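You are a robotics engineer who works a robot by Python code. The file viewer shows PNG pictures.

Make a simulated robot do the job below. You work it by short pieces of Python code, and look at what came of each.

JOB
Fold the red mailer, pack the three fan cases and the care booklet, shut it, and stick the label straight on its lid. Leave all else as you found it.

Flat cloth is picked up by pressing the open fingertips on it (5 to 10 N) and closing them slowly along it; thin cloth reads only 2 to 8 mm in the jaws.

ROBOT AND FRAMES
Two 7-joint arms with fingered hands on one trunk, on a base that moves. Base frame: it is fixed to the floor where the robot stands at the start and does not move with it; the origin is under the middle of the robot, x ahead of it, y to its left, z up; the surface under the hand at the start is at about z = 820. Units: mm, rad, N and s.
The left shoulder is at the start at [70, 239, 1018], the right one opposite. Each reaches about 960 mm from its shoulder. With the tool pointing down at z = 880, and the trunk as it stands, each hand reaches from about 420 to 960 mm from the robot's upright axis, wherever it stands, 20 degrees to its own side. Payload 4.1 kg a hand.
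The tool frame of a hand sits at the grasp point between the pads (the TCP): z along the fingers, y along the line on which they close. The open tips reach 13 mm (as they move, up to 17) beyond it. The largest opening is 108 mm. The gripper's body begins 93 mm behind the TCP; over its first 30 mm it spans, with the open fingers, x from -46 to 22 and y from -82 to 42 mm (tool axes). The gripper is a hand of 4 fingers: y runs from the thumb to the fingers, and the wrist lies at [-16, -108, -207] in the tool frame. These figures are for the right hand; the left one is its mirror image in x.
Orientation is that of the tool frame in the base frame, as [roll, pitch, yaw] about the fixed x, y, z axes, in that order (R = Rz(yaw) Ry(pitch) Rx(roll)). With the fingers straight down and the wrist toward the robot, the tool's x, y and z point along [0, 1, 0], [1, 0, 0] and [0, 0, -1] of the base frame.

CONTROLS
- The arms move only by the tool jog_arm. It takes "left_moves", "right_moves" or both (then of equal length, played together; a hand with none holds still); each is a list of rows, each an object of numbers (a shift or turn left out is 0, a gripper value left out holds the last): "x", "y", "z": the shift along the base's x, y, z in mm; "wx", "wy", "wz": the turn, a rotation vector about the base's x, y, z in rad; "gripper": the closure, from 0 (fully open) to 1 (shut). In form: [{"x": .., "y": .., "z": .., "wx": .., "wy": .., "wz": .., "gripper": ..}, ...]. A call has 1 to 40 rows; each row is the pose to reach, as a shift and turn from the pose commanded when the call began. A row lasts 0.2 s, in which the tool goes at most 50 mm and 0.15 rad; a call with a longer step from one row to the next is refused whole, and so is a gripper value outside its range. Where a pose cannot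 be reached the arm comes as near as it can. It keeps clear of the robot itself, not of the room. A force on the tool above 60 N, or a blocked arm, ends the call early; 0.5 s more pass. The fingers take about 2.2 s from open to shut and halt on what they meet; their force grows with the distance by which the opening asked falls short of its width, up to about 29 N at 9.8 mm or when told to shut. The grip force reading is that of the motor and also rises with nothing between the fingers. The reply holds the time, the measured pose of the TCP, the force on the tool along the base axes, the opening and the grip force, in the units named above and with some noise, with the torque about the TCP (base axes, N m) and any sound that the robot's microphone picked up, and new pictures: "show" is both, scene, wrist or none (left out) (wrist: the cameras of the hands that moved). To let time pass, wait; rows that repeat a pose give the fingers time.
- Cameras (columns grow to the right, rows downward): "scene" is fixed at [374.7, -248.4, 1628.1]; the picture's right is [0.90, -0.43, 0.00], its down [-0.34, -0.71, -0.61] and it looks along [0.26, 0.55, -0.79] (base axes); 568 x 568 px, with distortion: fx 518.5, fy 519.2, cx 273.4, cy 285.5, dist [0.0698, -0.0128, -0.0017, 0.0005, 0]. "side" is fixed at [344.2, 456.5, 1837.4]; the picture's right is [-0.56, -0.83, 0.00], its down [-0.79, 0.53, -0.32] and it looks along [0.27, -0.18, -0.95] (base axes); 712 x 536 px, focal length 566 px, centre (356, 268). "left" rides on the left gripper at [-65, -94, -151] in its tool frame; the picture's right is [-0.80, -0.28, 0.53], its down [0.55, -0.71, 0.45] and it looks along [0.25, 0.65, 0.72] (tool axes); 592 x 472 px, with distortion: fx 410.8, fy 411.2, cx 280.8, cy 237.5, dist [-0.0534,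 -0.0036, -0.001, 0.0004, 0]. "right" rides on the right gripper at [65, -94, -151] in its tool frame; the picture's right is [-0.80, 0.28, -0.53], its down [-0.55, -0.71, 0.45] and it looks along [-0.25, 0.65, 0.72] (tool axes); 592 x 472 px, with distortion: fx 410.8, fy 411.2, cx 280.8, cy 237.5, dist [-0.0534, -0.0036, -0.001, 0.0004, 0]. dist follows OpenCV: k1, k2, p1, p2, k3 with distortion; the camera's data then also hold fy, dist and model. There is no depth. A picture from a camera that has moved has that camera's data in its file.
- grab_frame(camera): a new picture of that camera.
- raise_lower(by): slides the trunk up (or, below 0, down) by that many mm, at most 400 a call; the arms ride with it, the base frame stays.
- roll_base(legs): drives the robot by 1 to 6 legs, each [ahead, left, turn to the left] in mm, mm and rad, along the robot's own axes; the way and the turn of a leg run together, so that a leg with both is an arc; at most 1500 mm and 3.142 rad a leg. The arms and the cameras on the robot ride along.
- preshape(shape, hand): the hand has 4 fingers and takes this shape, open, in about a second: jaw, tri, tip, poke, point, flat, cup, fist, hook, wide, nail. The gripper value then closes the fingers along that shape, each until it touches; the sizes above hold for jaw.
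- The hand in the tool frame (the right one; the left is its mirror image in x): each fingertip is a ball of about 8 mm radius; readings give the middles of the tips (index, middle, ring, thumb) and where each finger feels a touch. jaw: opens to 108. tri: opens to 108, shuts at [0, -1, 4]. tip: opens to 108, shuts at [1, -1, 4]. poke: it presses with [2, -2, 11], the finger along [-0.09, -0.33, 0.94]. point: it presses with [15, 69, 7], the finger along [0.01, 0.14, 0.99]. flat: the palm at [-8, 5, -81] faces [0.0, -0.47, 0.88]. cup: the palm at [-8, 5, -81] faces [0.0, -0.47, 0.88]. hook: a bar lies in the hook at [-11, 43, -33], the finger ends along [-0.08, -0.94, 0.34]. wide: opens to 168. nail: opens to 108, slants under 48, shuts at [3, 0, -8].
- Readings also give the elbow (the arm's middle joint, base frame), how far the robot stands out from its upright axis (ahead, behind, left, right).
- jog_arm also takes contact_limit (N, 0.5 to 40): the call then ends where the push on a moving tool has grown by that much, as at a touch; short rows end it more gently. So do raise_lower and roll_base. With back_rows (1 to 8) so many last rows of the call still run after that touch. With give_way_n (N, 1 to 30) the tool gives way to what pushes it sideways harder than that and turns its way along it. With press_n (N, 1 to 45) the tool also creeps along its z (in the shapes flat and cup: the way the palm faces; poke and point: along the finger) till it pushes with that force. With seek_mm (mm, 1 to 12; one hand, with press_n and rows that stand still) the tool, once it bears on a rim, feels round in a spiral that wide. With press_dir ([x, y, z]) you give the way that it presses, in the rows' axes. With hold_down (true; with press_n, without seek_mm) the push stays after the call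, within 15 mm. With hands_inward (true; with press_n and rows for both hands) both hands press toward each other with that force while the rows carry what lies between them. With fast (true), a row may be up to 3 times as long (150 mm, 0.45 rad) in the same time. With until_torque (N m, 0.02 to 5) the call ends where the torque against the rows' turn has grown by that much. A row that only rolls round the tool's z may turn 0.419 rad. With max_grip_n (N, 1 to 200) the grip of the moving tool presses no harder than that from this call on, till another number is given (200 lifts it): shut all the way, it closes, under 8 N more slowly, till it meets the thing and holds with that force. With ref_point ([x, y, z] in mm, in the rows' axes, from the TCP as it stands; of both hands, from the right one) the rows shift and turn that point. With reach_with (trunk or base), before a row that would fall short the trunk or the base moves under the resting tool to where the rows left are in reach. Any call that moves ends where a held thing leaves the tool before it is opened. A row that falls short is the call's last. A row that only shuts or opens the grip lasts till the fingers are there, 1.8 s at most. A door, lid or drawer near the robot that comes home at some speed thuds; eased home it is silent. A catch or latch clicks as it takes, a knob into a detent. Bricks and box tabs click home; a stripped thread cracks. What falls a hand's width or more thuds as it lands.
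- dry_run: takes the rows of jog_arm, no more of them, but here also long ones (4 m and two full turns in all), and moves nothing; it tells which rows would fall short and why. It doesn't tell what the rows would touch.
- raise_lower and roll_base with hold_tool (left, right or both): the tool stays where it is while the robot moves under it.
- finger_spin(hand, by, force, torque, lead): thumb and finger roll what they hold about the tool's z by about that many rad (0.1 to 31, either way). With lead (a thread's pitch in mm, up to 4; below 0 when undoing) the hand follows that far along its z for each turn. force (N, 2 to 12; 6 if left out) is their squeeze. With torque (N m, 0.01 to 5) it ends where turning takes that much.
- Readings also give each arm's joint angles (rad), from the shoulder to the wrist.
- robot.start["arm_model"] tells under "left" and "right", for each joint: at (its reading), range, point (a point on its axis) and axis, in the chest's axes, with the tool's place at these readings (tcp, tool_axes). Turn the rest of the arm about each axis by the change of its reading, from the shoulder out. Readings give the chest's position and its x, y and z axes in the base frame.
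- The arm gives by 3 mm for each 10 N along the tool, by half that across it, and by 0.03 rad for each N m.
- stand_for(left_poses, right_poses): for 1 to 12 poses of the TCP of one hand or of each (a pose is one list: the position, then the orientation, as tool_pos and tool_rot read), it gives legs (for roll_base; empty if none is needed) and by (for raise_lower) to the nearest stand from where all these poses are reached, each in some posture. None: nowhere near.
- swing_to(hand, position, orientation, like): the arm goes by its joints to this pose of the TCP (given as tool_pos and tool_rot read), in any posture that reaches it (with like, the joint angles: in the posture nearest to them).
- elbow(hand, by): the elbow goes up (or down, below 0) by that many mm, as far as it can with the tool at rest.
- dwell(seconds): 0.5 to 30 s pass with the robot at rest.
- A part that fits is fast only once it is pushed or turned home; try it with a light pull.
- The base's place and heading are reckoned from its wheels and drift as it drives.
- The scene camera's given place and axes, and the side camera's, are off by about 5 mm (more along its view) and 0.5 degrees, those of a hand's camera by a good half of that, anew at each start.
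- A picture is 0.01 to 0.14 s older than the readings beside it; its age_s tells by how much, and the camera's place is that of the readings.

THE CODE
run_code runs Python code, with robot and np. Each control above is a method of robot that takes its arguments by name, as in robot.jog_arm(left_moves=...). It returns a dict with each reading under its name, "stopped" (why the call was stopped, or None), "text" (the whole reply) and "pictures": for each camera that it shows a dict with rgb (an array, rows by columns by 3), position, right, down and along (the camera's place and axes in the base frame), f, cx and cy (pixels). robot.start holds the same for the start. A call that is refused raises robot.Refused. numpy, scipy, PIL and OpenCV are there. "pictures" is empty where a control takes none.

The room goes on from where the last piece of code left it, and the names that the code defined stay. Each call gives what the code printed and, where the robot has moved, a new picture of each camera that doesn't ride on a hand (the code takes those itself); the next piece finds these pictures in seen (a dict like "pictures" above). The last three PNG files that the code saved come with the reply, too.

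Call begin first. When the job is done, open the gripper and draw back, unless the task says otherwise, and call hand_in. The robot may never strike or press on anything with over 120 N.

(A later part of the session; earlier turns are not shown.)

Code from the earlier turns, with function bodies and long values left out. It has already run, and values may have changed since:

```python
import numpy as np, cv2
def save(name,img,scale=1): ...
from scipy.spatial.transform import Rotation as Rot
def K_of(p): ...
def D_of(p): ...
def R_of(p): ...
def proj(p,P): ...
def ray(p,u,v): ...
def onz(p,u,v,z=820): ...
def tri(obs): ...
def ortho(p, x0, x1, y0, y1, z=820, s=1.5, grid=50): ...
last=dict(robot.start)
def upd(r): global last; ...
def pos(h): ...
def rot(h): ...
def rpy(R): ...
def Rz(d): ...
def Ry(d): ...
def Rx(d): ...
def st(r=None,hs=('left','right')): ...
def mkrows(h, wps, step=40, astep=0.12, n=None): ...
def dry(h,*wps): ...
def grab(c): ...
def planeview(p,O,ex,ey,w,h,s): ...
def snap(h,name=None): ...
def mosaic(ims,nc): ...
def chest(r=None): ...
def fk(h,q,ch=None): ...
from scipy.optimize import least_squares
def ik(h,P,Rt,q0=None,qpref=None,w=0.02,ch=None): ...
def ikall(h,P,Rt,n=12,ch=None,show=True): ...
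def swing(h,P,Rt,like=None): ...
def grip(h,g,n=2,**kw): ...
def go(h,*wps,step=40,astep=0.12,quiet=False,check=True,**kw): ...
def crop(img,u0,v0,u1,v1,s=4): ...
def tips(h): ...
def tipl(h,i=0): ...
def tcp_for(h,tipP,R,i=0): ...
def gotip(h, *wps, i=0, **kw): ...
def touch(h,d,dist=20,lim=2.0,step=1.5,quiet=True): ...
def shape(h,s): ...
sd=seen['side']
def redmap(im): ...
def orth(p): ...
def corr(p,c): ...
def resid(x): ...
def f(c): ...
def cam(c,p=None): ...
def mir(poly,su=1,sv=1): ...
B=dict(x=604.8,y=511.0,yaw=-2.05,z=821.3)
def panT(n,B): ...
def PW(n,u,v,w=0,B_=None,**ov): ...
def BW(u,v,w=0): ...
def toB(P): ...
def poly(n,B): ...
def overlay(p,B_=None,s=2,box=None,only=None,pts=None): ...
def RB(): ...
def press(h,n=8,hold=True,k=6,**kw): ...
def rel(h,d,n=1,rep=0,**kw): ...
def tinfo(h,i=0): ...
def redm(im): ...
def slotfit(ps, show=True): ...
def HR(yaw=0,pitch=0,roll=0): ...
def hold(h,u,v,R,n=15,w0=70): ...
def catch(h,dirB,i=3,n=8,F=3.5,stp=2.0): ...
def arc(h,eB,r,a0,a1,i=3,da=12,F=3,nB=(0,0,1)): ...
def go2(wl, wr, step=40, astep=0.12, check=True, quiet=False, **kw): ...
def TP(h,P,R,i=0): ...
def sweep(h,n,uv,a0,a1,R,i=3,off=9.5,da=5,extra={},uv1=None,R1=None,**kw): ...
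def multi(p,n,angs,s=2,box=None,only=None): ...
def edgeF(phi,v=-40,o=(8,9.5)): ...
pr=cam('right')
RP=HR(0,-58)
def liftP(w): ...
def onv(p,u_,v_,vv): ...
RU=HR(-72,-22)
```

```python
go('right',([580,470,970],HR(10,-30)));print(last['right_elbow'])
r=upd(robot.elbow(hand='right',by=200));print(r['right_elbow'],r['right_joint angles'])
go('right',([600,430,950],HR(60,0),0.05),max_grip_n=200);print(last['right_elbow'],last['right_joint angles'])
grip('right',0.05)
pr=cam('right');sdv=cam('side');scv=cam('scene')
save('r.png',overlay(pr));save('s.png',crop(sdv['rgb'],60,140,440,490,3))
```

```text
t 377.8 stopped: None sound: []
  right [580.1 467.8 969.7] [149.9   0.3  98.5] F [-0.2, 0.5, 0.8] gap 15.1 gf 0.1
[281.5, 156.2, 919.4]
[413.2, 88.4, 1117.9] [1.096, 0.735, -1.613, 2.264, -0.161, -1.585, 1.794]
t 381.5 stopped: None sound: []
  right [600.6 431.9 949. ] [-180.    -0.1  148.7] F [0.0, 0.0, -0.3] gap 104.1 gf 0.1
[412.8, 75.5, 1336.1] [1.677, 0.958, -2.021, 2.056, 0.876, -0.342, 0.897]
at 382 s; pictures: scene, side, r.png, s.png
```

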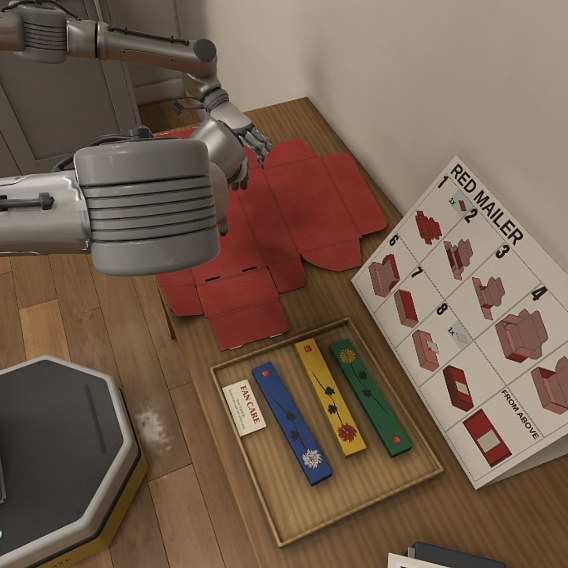

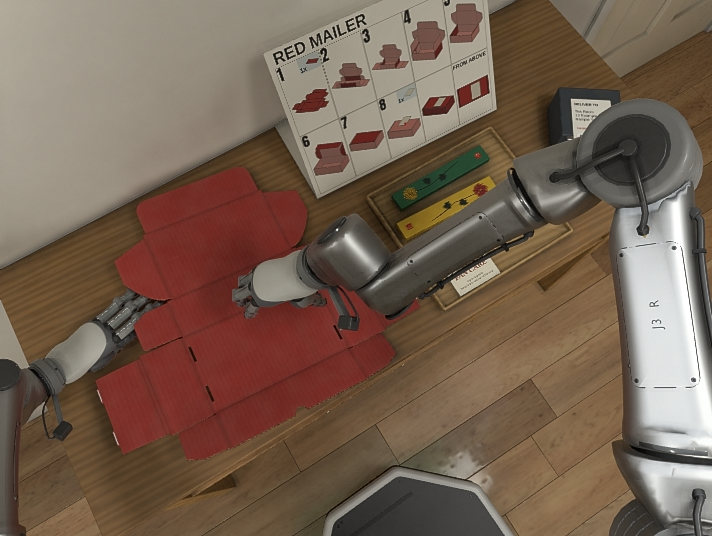

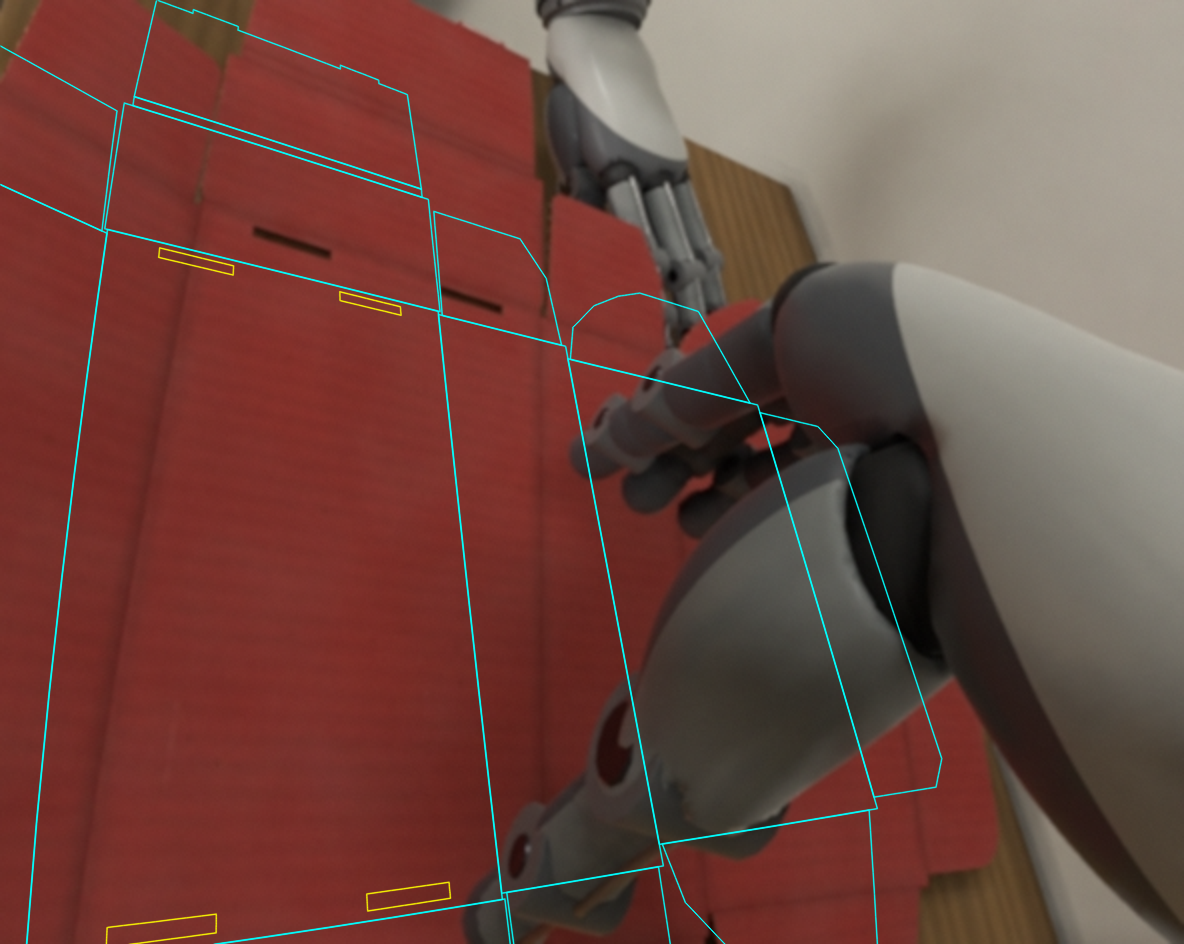

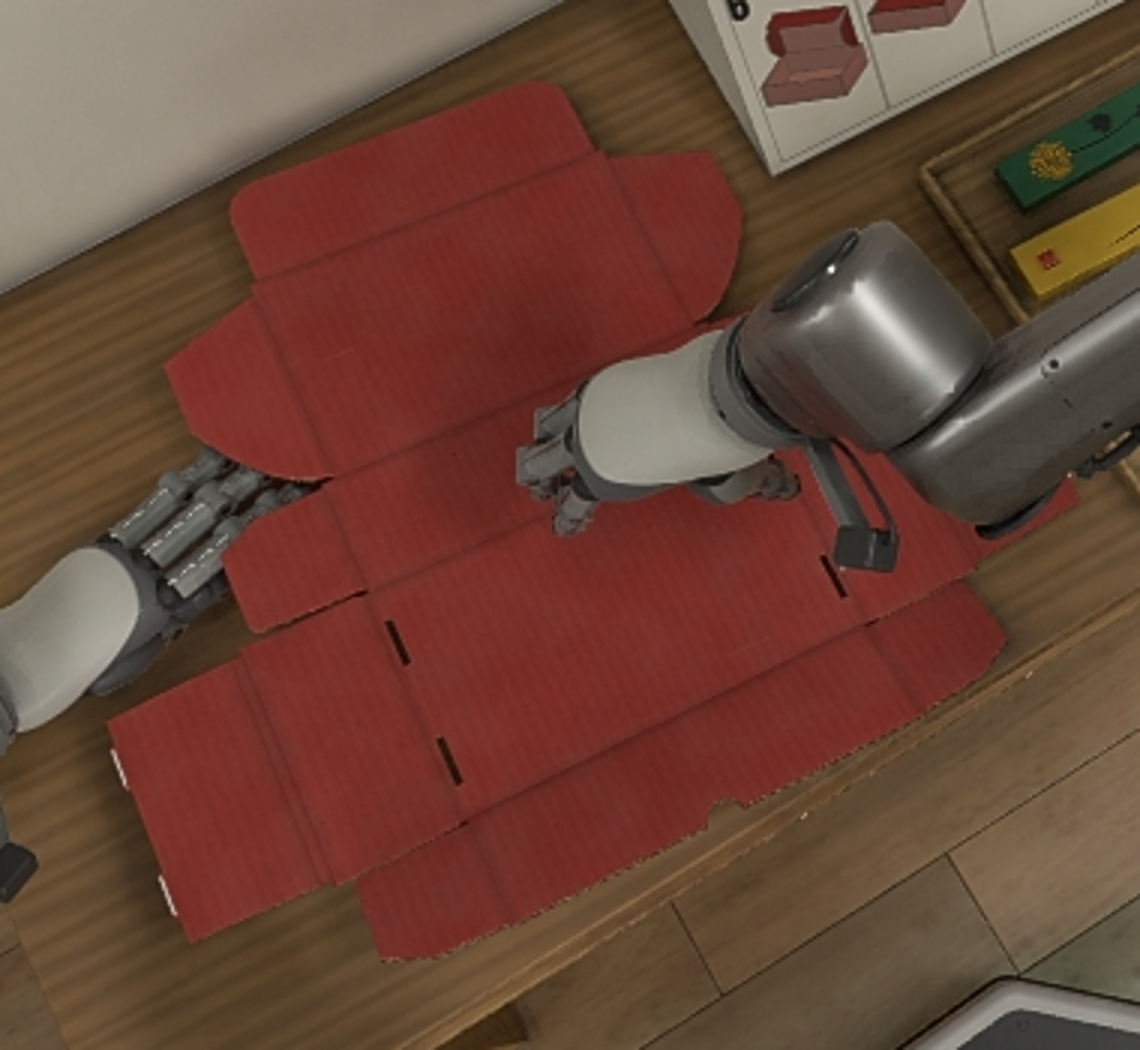

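```python
def sp(u,v,o=(60,140),s=3): return (o[0]+(u+0.5)/s-0.5,o[1]+(v+0.5)/s-0.5)
Lb,e1=tri([(sdv,*sp(398,642)),(pr,*sp(472,300,(0,0),2))]);Lf,e2=tri([(sdv,*sp(449,761)),(pr,*sp(291,243,(0,0),2))])
Rf=onz(sdv,*sp(833,576),z=824)
print(Lb,Lf,Rf,e1,e2)
vv=Lf-Rf;yaw=-np.degrees(np.arctan2(vv[0],vv[1]));print(yaw)
B['yaw']=float(yaw);cc=(Lf+Rf)/2+RB().apply([37.5,0,0]);B['x'],B['y']=float(cc[0]),float(cc[1]);print(B)
print(toB(tips('left')).round())
```

```text
[642.15379954 603.37179231 865.97625998] [567.41072708 611.94662117 864.03333203] [544.03271151 370.9021739  824.        ] [np.float64(0.08244876348632138), np.float64(0.08244876348663296)] [np.float64(0.006714049959178752), np.float64(0.006714049959115653)]
-5.539581482706078
{'x': 593.0465848445278, 'y': 487.80439591907975, 'yaw': -5.539581482706078, 'z': 821.3, 'front': 18}
[[155. 141.  30.]
 [182. 138.  29.]
 [200. 157.  31.]
 [136. 185.  14.]]
at 382 s; pictures: none, as the robot has not moved
```

```python
RH=HR(85,0)
go('right',(BW(5,-25,75),RH),(BW(5,-25,48),RH),step=20,quiet=True)
go('right',(BW(5,-25,20),RH),step=3,quiet=True);tinfo('right',0);tinfo('left',1)
touch('right',[0,0,-1],10,lim=4);press('right',18);print(toB(tips('right')).round());tinfo('left',1)
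pr=cam('right');sdv=cam('side');slotfit([pr,sdv])
save('r.png',overlay(pr,{**B,'back':20}));save('s.png',overlay(sdv,{**B,'back':20},s=3,box=(60,140,440,490)));save('l.png',cam('left')['rgb'],2)
```

```text
right tip [ 2.1 34.2 18.1] F [-0.  -0.6  4.6] touch [None, [-13.8, 61.7, 13.9], None, None]  []
left tip [183.3 139.8  25.2] F [-0.8 -0.2 -2.3] touch [None, [9.5, 103.2, -42.3], None, None]  []
[[  3.  36.  10.]
 [ 21.  34.  11.]
 [ 39.  33.  13.]
 [  8. -84.   9.]]
left tip [182.8 137.1  27.8] F [ 0.2  1.8 -4.1] touch [[-10.9, 107.5, -29.5], [8.4, 106.3, -42.2], None, [-19.2, 51.1, -37.8]]  []
fit [593.25 486.2   -6.9 ] 1061
at 390 s; pictures: scene, side, r.png, s.png, l.png
```

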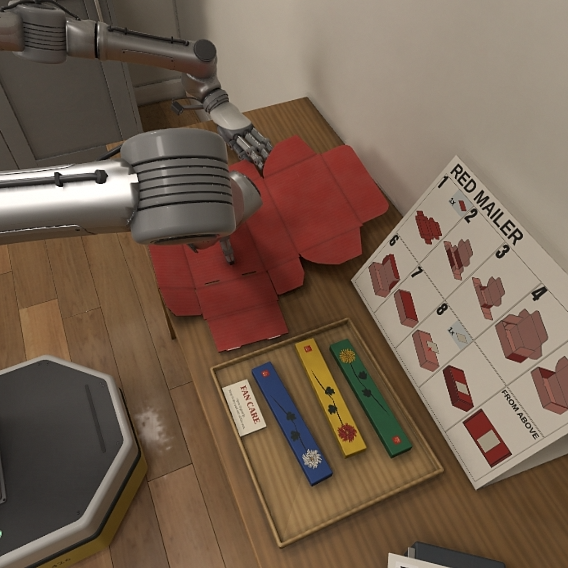

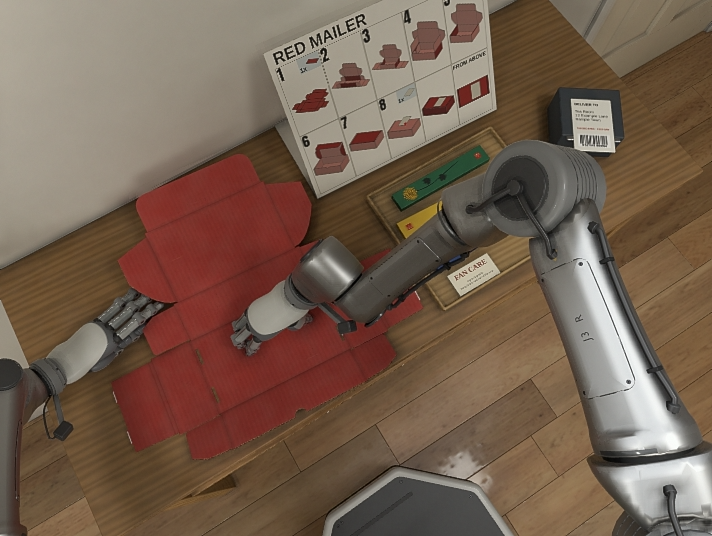

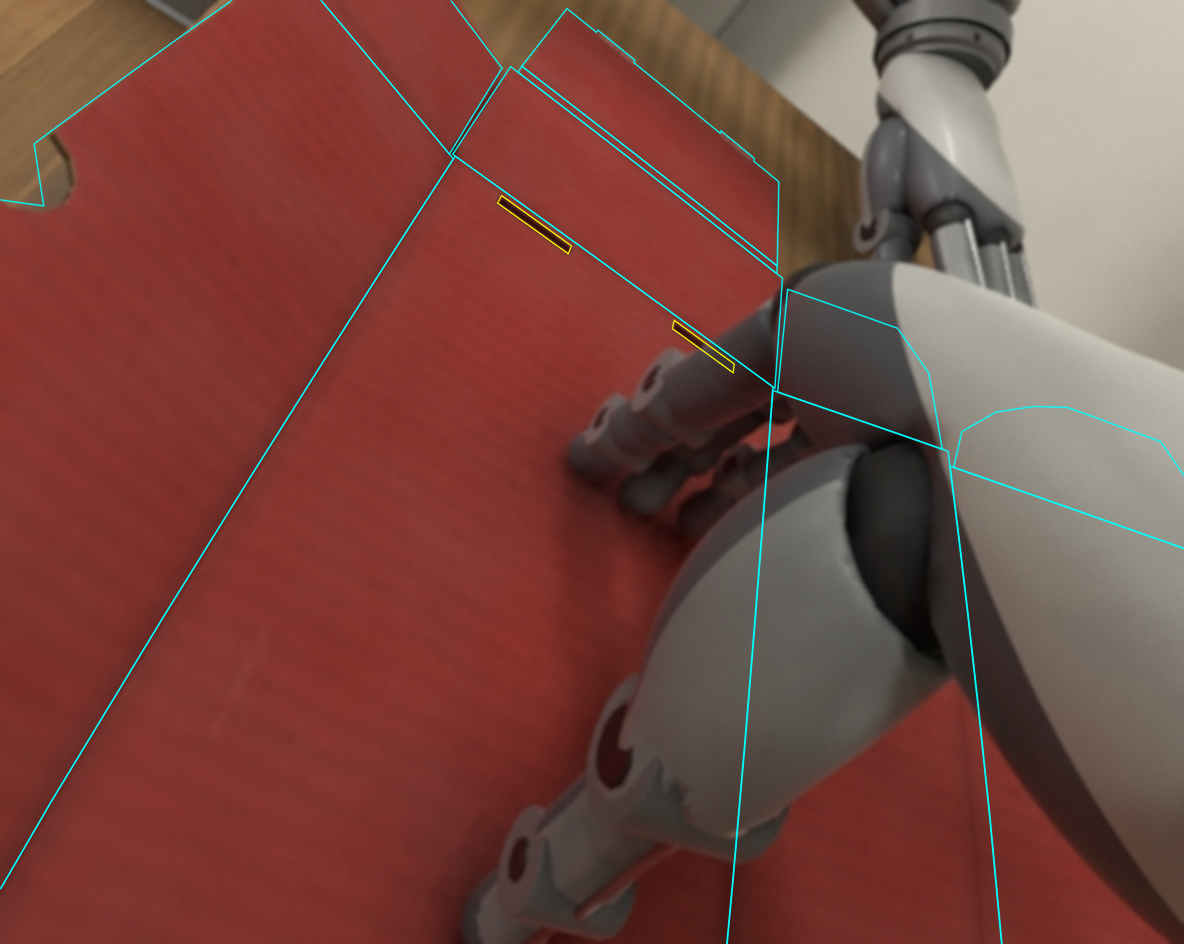

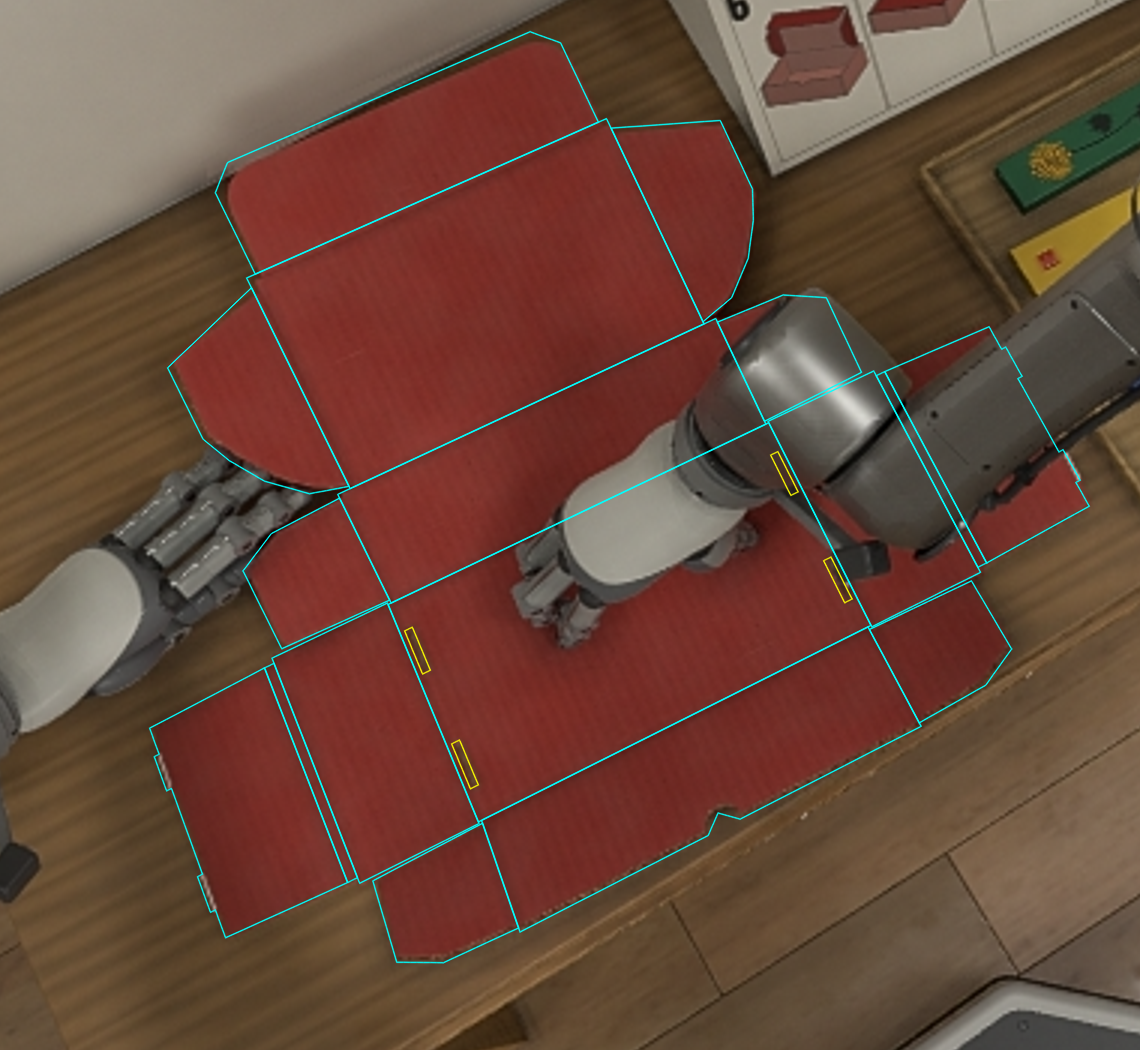

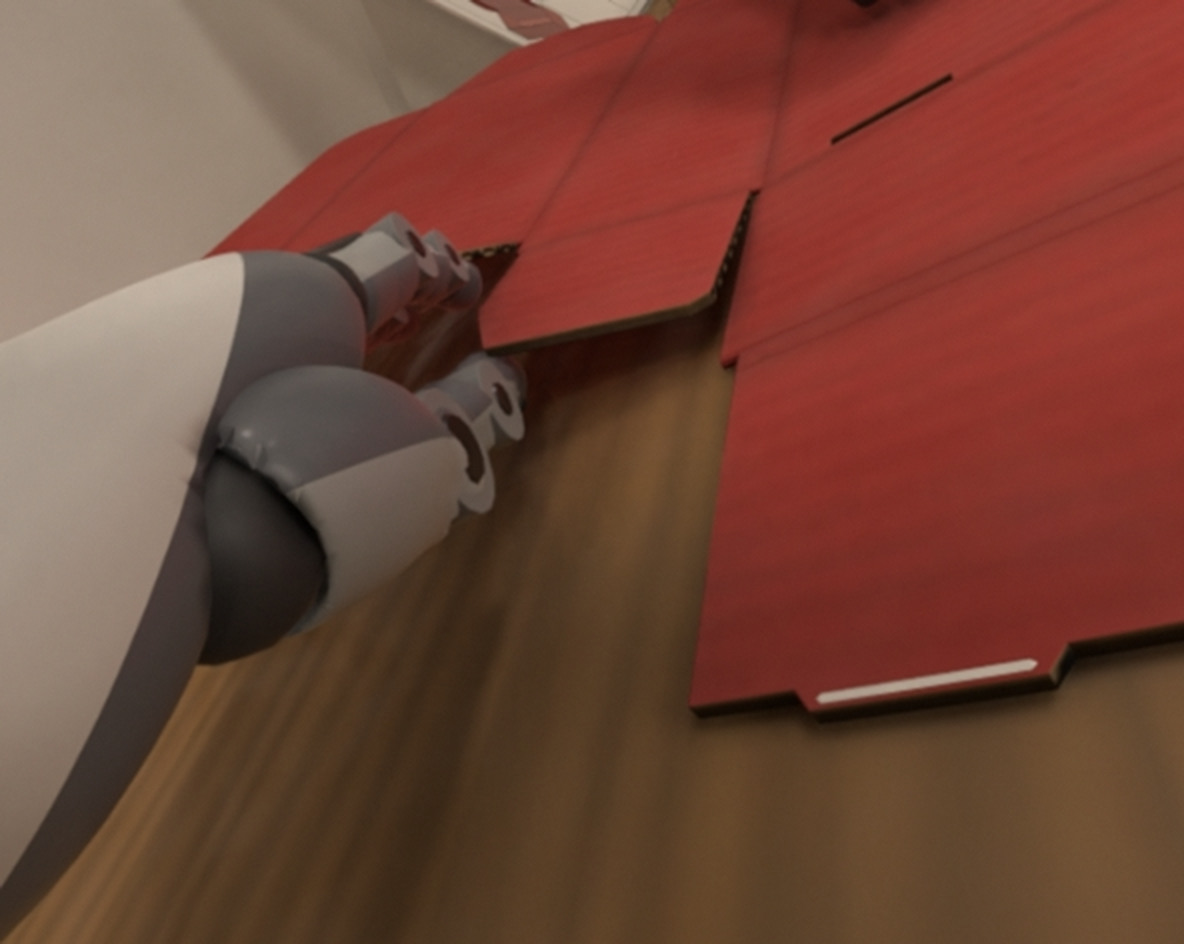

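```python
RU=HR(-63,-22)
gotip('left',(BW(197,137,29),RU),i=1,step=3,astep=0.02,quiet=True);tinfo('left',1)
gotip('left',(BW(208,118,33),RU),i=1,step=3,quiet=True);tinfo('left',1)
RU=HR(-63,-28)
gotip('left',(BW(213,100,48),RU),i=1,step=3,astep=0.02,quiet=True);tinfo('left',1)
save('s.png',overlay(cam('side'),{**B,'back':28},s=3,box=(60,140,440,490)));save('l.png',overlay(cam('left'),{**B,'back':28}))
```

```text
left tip [194.  135.5  29.7] F [-1.   1.3 -4.8] touch [[-17.3, 110.3, -31.8], None, None, [-20.4, 49.3, -38.8]]  []
left tip [209.4 121.   32.6] F [-1.1  4.2 -3. ] touch [[-17.1, 109.3, -26.0], None, None, None]  []
left tip [215.2 100.7  47.9] F [ 0.4  6.4 -3.5] touch [[-16.9, 110.1, -24.8], None, None, [-20.9, 50.8, -27.2]]  []
at 396 s; pictures: scene, side, s.png, l.png
```

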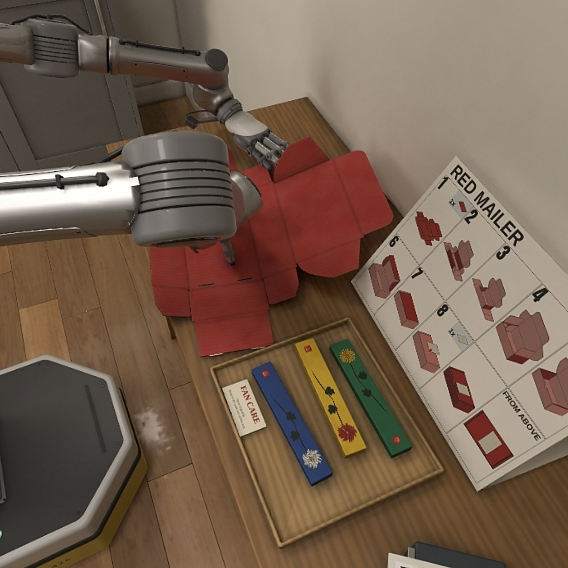

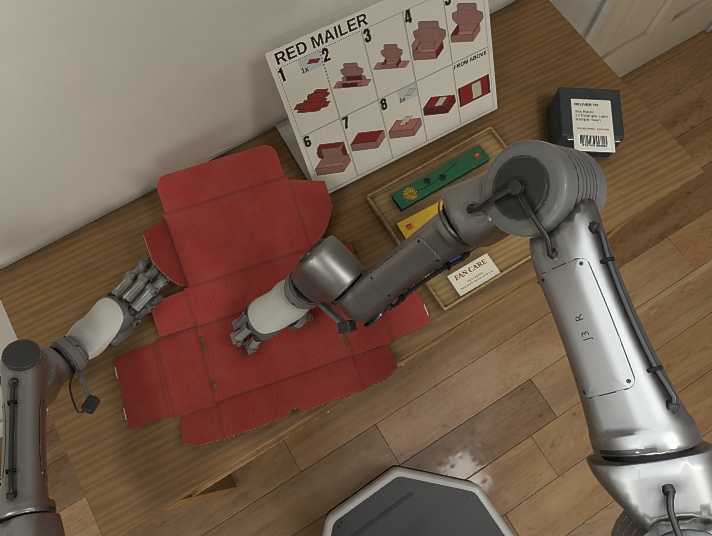

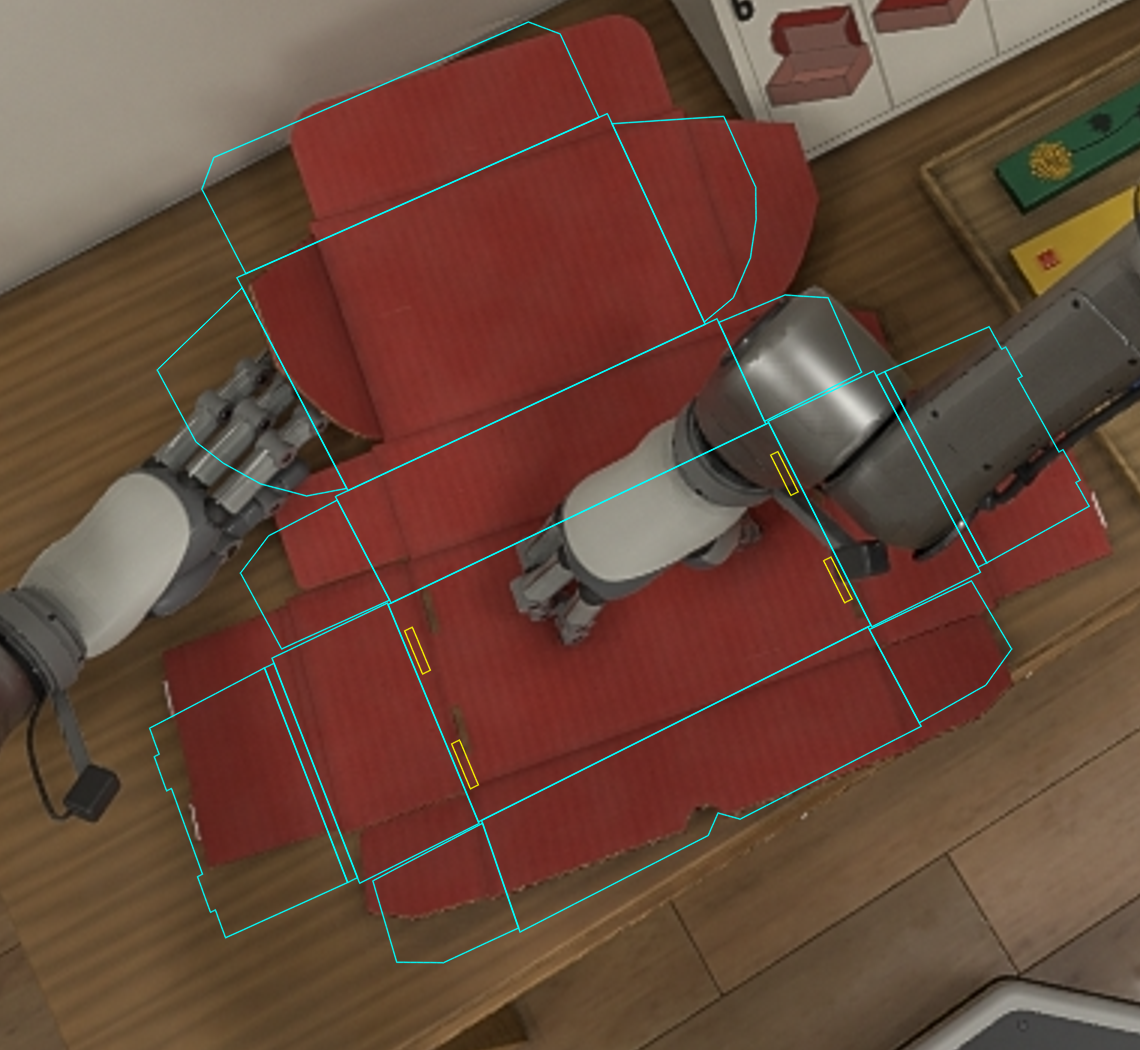

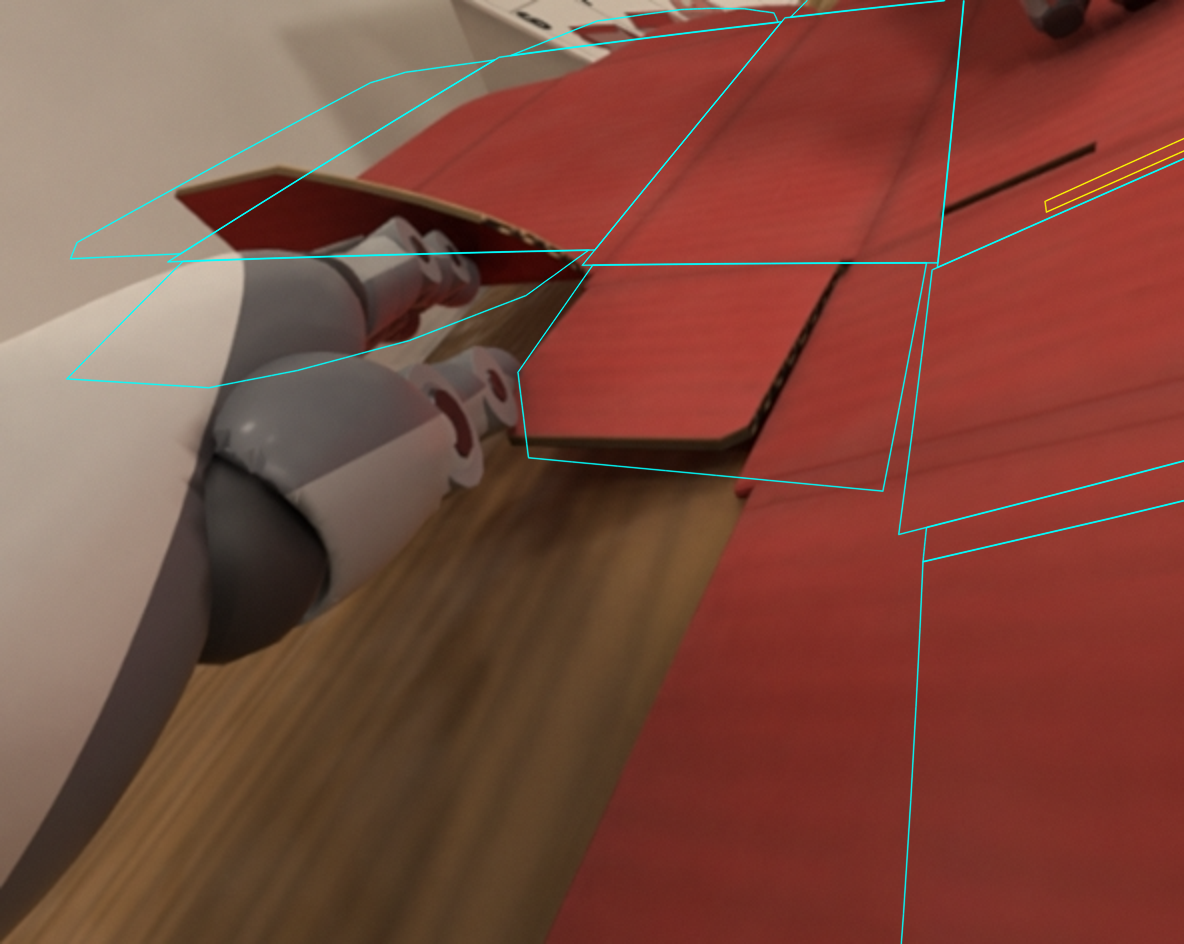

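```python
press('right',30);tinfo('right');tinfo('left',0)
B['yaw']=-16;B['x']=598;B['y']=480
pr=cam('right');sdv=cam('side');pl=cam('left');slotfit([pr,sdv,pl])
print(toB(tips('left')).round(),toB(tips('right')).round())
def shift(a,b,box):
    A=cv2.cvtColor(a[box[1]:box[3],box[0]:box[2]],cv2.COLOR_RGB2GRAY).astype(np.float32);Bq=cv2.cvtColor(b[box[1]:box[3],box[0]:box[2]],cv2.COLOR_RGB2GRAY).astype(np.float32)
    return np.round(cv2.phaseCorrelate(A,Bq,cv2.createHanningWindow(A.shape[::-1],cv2.CV_32F))[0],2)
print('card',shift(sd['rgb'],sdv['rgb'],(280,30,380,130)),shift(sd['rgb'],sdv['rgb'],(400,10,490,110)),'tray',shift(sd['rgb'],sdv['rgb'],(370,150,440,210)))
save('s.png',overlay(sdv,{**B,'back':22,'dL':55},s=3,box=(60,120,460,470)));save('l.png',overlay(pl,{**B,'back':22,'dL':55}))
```

```text
right tip [ 3.1 35.3  8.8] F [ 0.2 -4.5 29.2] touch [[10.4, 57.6, 10.5], [-9.5, 59.6, 11.2], None, [-6.4, -66.4, 7.8]]  []
left tip [187.8 101.2  50.3] F [ 2.3  6.5 -2.5] touch [[-18.0, 113.1, -27.7], None, None, [-21.2, 52.0, -26.8]]  []
fit [595.84 478.07 -14.49] 814
[[168. 132.  50.]
 [194. 136.  48.]
 [207. 160.  48.]
 [140. 170.  28.]] [[ -6.  43.   9.]
 [ 13.  45.  11.]
 [ 30.  47.  12.]
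 [ 17. -76.   9.]]
card [1.4 0. ] [ 1.09 -0.68] tray [0.07 0.01]
at 398 s; pictures: scene, side, s.png, l.png
```

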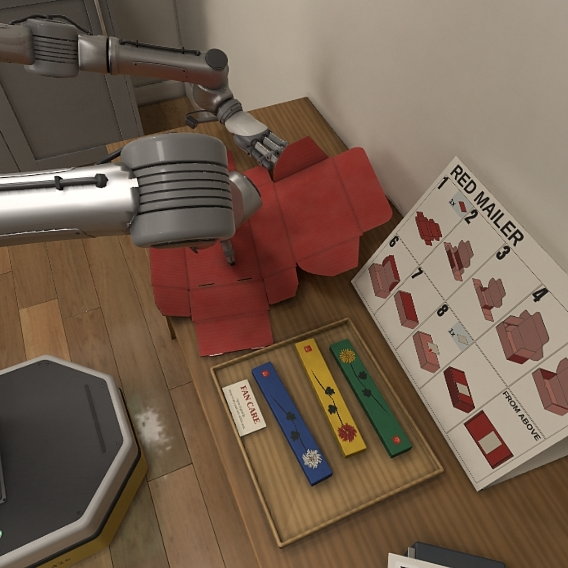

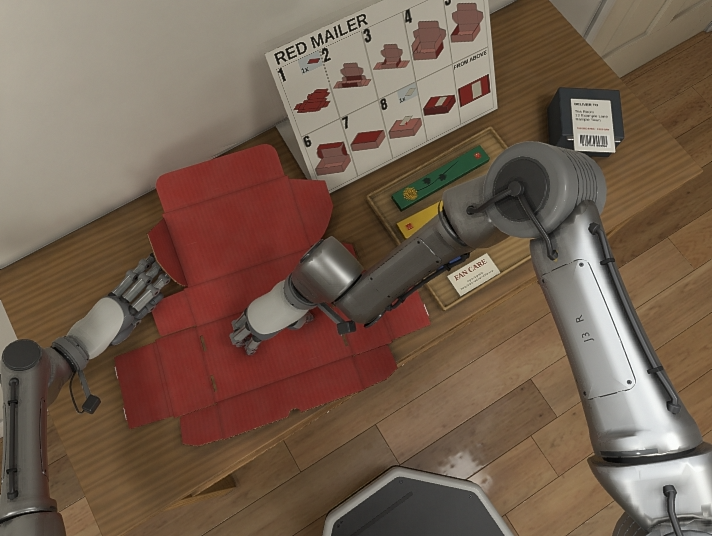

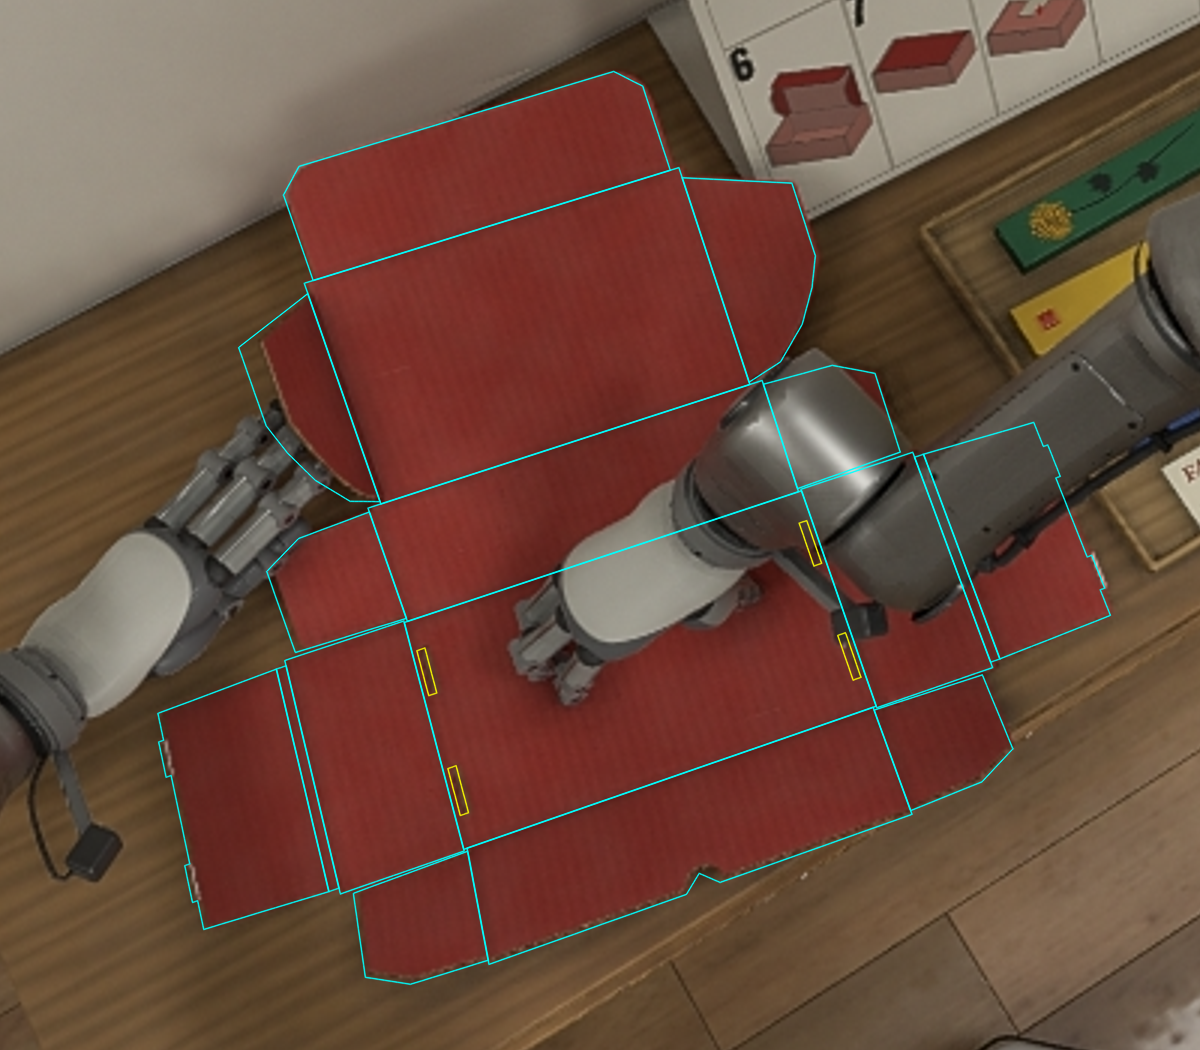

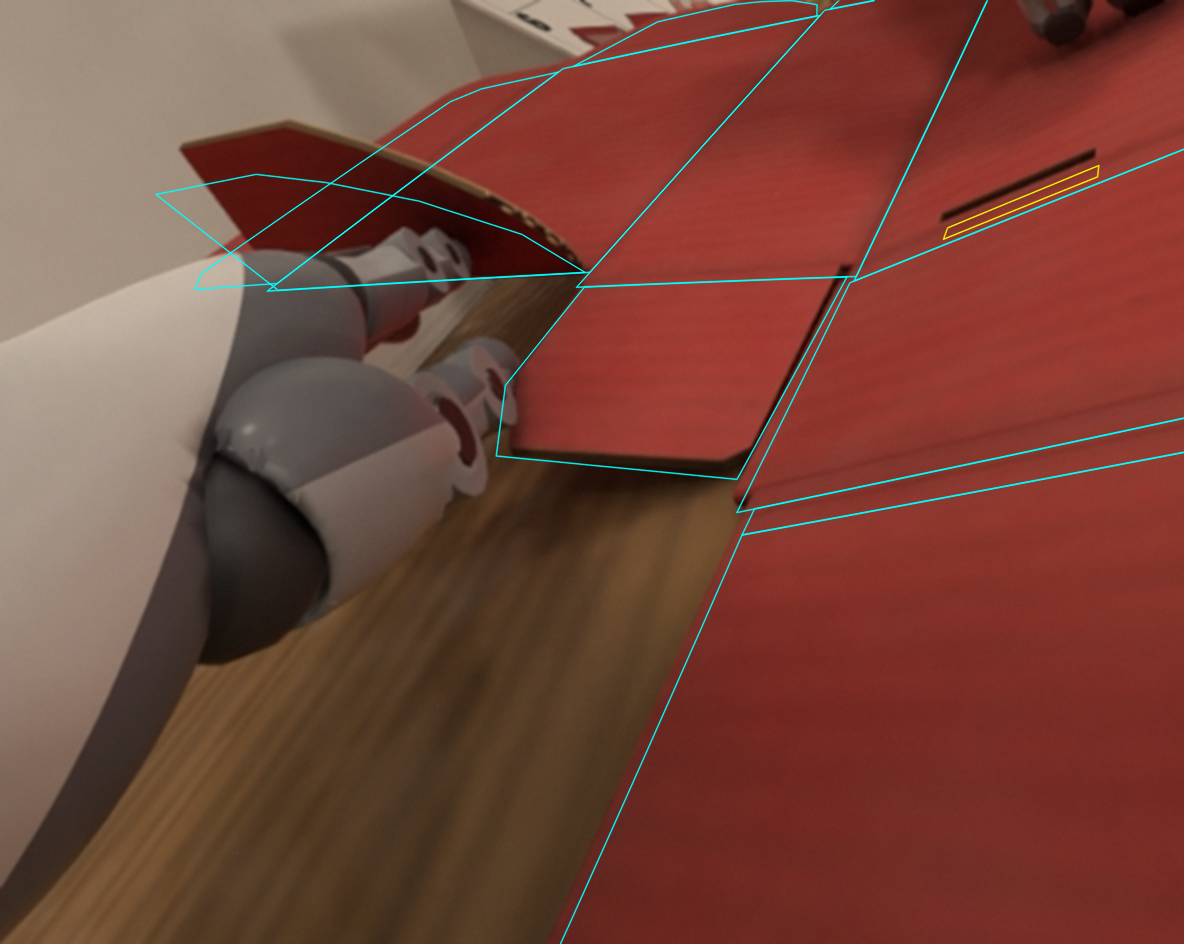

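```python
t0=toB(tips('left')[0]);R0l=rot('left');fa=R0l.apply([0,0.8,0.6])
def lidarc(dl):
    a=np.radians(dl);du,dw=t0[0]-71.5,t0[2]
    P=BW(71.5+du*np.cos(a)-dw*np.sin(a),t0[1],du*np.sin(a)+dw*np.cos(a))
    R=Rz(-0.3*dl)*Rot.from_rotvec(fa*np.radians(1.0*dl))*R0l
    return P,R
P_,R_=lidarc(30);print(toB(tcp_for('left',P_,R_,0)+R_.apply(np.array(last['left_fingertips']))).round(), toB(tcp_for('left',P_,R_,0)+R_.apply([-65,-94,-151])).round())
for d0 in (0,8,16):
    gotip('left',*[lidarc(d0+k) for k in (2,4,6,8,8)],i=0,quiet=True);tinfo('left',0)
save('s.png',overlay(cam('side'),{**B,'back':46,'dL':70},s=3,box=(60,120,460,470)));save('l.png',overlay(cam('left'),{**B,'back':46,'dL':70}))
```

```text
[[130. 132.  92.]
 [154. 129. 101.]
 [170. 148. 113.]
 [122. 181.  72.]] [ -5. 331.  84.]
left tip [155.6 127.7  67.9] F [ 0.5  1.3 -0.6] touch [None, [8.9, 122.9, -18.2], None, None]  []
left tip [154.6 135.1  68.4] F [-0.1  1.1  0.8] touch [None, [10.0, 119.2, -16.4], None, None]  []
left tip [138.8 132.1  84.9] F [-0.4  0.5 -0.1] touch None  []
at 403 s; pictures: scene, side, s.png, l.png
```

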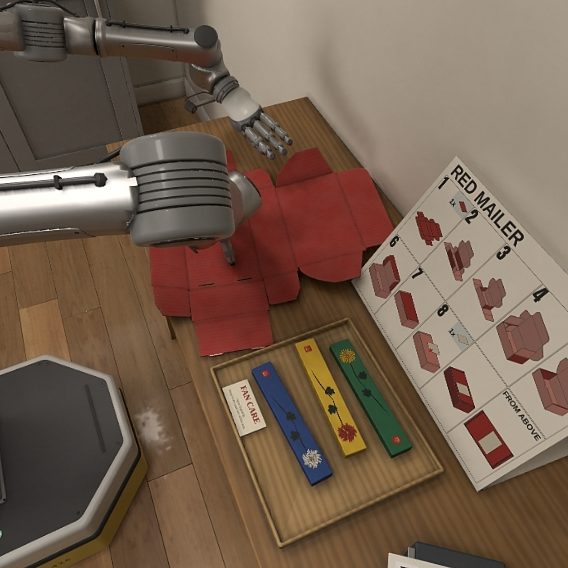

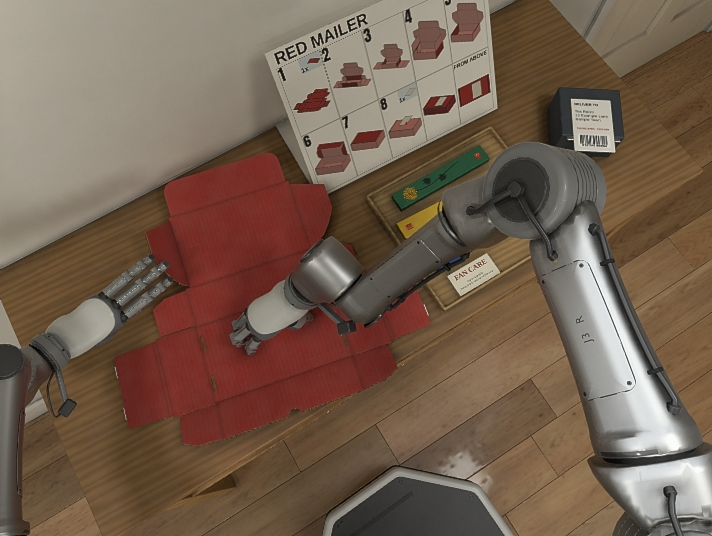

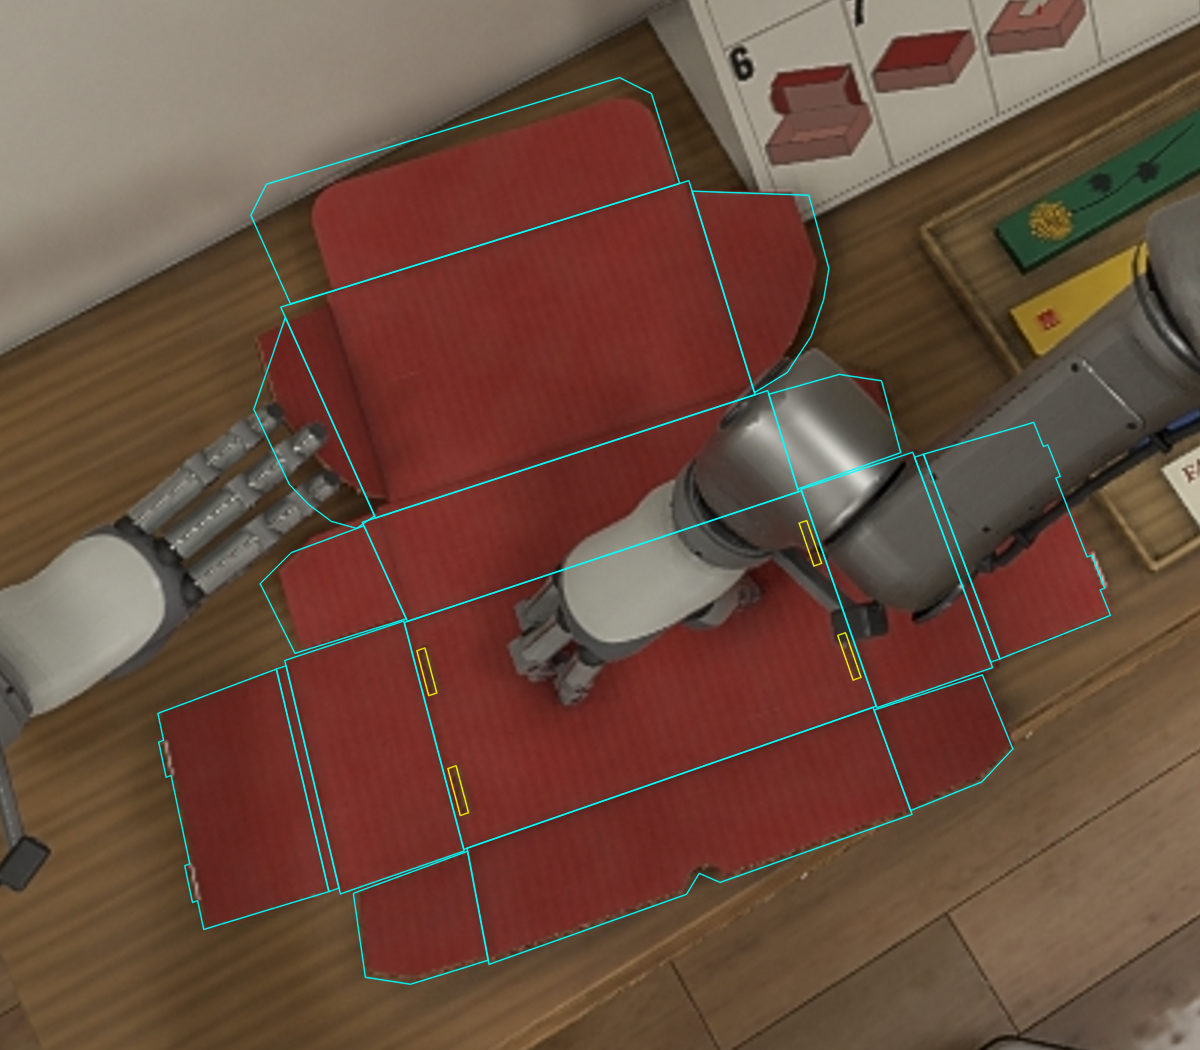

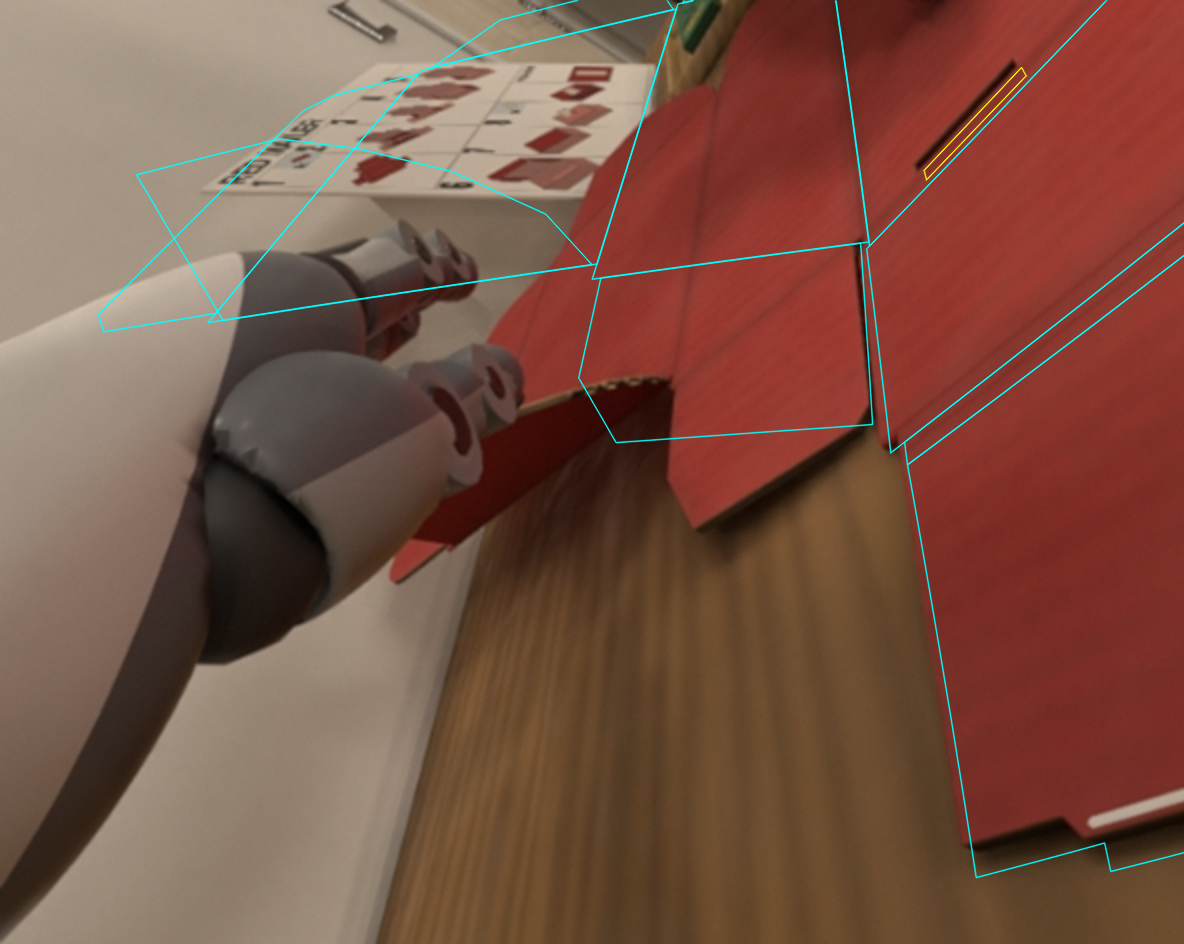

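```python
def fitang(obs,keys,x0=None,show=True,reg=0.02):
    # obs: (cam,panel,u,v,pixel)
    x0=np.array([B.get(k,0) for k in keys],float) if x0 is None else np.array(x0,float)
    def f(x):
        Bq={**B,**dict(zip(keys,x))}
        return np.r_[np.concatenate([proj(p,PW(n,u,v,0,Bq))[0]-np.array(px) for p,n,u,v,px in obs]),(x-x0)*reg]
    r=least_squares(f,x0,loss='soft_l1');B.update({k:float(round(v,2)) for k,v in zip(keys,r.x)})
    if show: print({k:B[k] for k in keys},np.abs(r.fun[:2*len(obs)]).round(1))
pl=cam('left');sdv=cam('side');scv=cam('scene')
h2=lambda u,v:sp(u,v,(0,0),2)
s3=lambda u,v:sp(u,v,(60,120),3)
fitang([(pl,'back',144.5,122,h2(671,380)),(pl,'lid',284.5,117.5,h2(450,548)),(pl,'tuck',345,106,h2(394,580)),(pl,'floor',71.5,126,h2(859,243)),(pl,'ebL',127,194,h2(697,528)),(sdv,'dL',255,181,s3(258,338)),(sdv,'lid',284.5,117.5,s3(330,308)),(sdv,'dR',255,-181,s3(797,197)),(sdv,'floor',-71.5,126,s3(466,849))],['back','lid','tuck','ebL','dL','dR','x','y','yaw'])
print(PW('lid',230,117).round(),PW('dR',255,-181).round(),PW('dR',208,-181).round())
save('l.png',overlay(pl));save('c.png',overlay(scv,s=4,box=(230,130,430,330)))
```

```text
{'back': 9.37, 'lid': 0.16, 'tuck': 0.05, 'ebL': -2.05, 'dL': -16.75, 'dR': -8.46, 'x': 596.39, 'y': 473.02, 'yaw': -14.68} [ 0.2  0.4  0.1  0.2  0.3  0.5  1.2  2.   0.8  3.3  0.2 10.   0.2  6.4  0.3  0.1  2.1  2.4]
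[846. 528. 847.] [796. 234. 842.] [752. 246. 834.]
at 403 s; pictures: l.png, c.png
```

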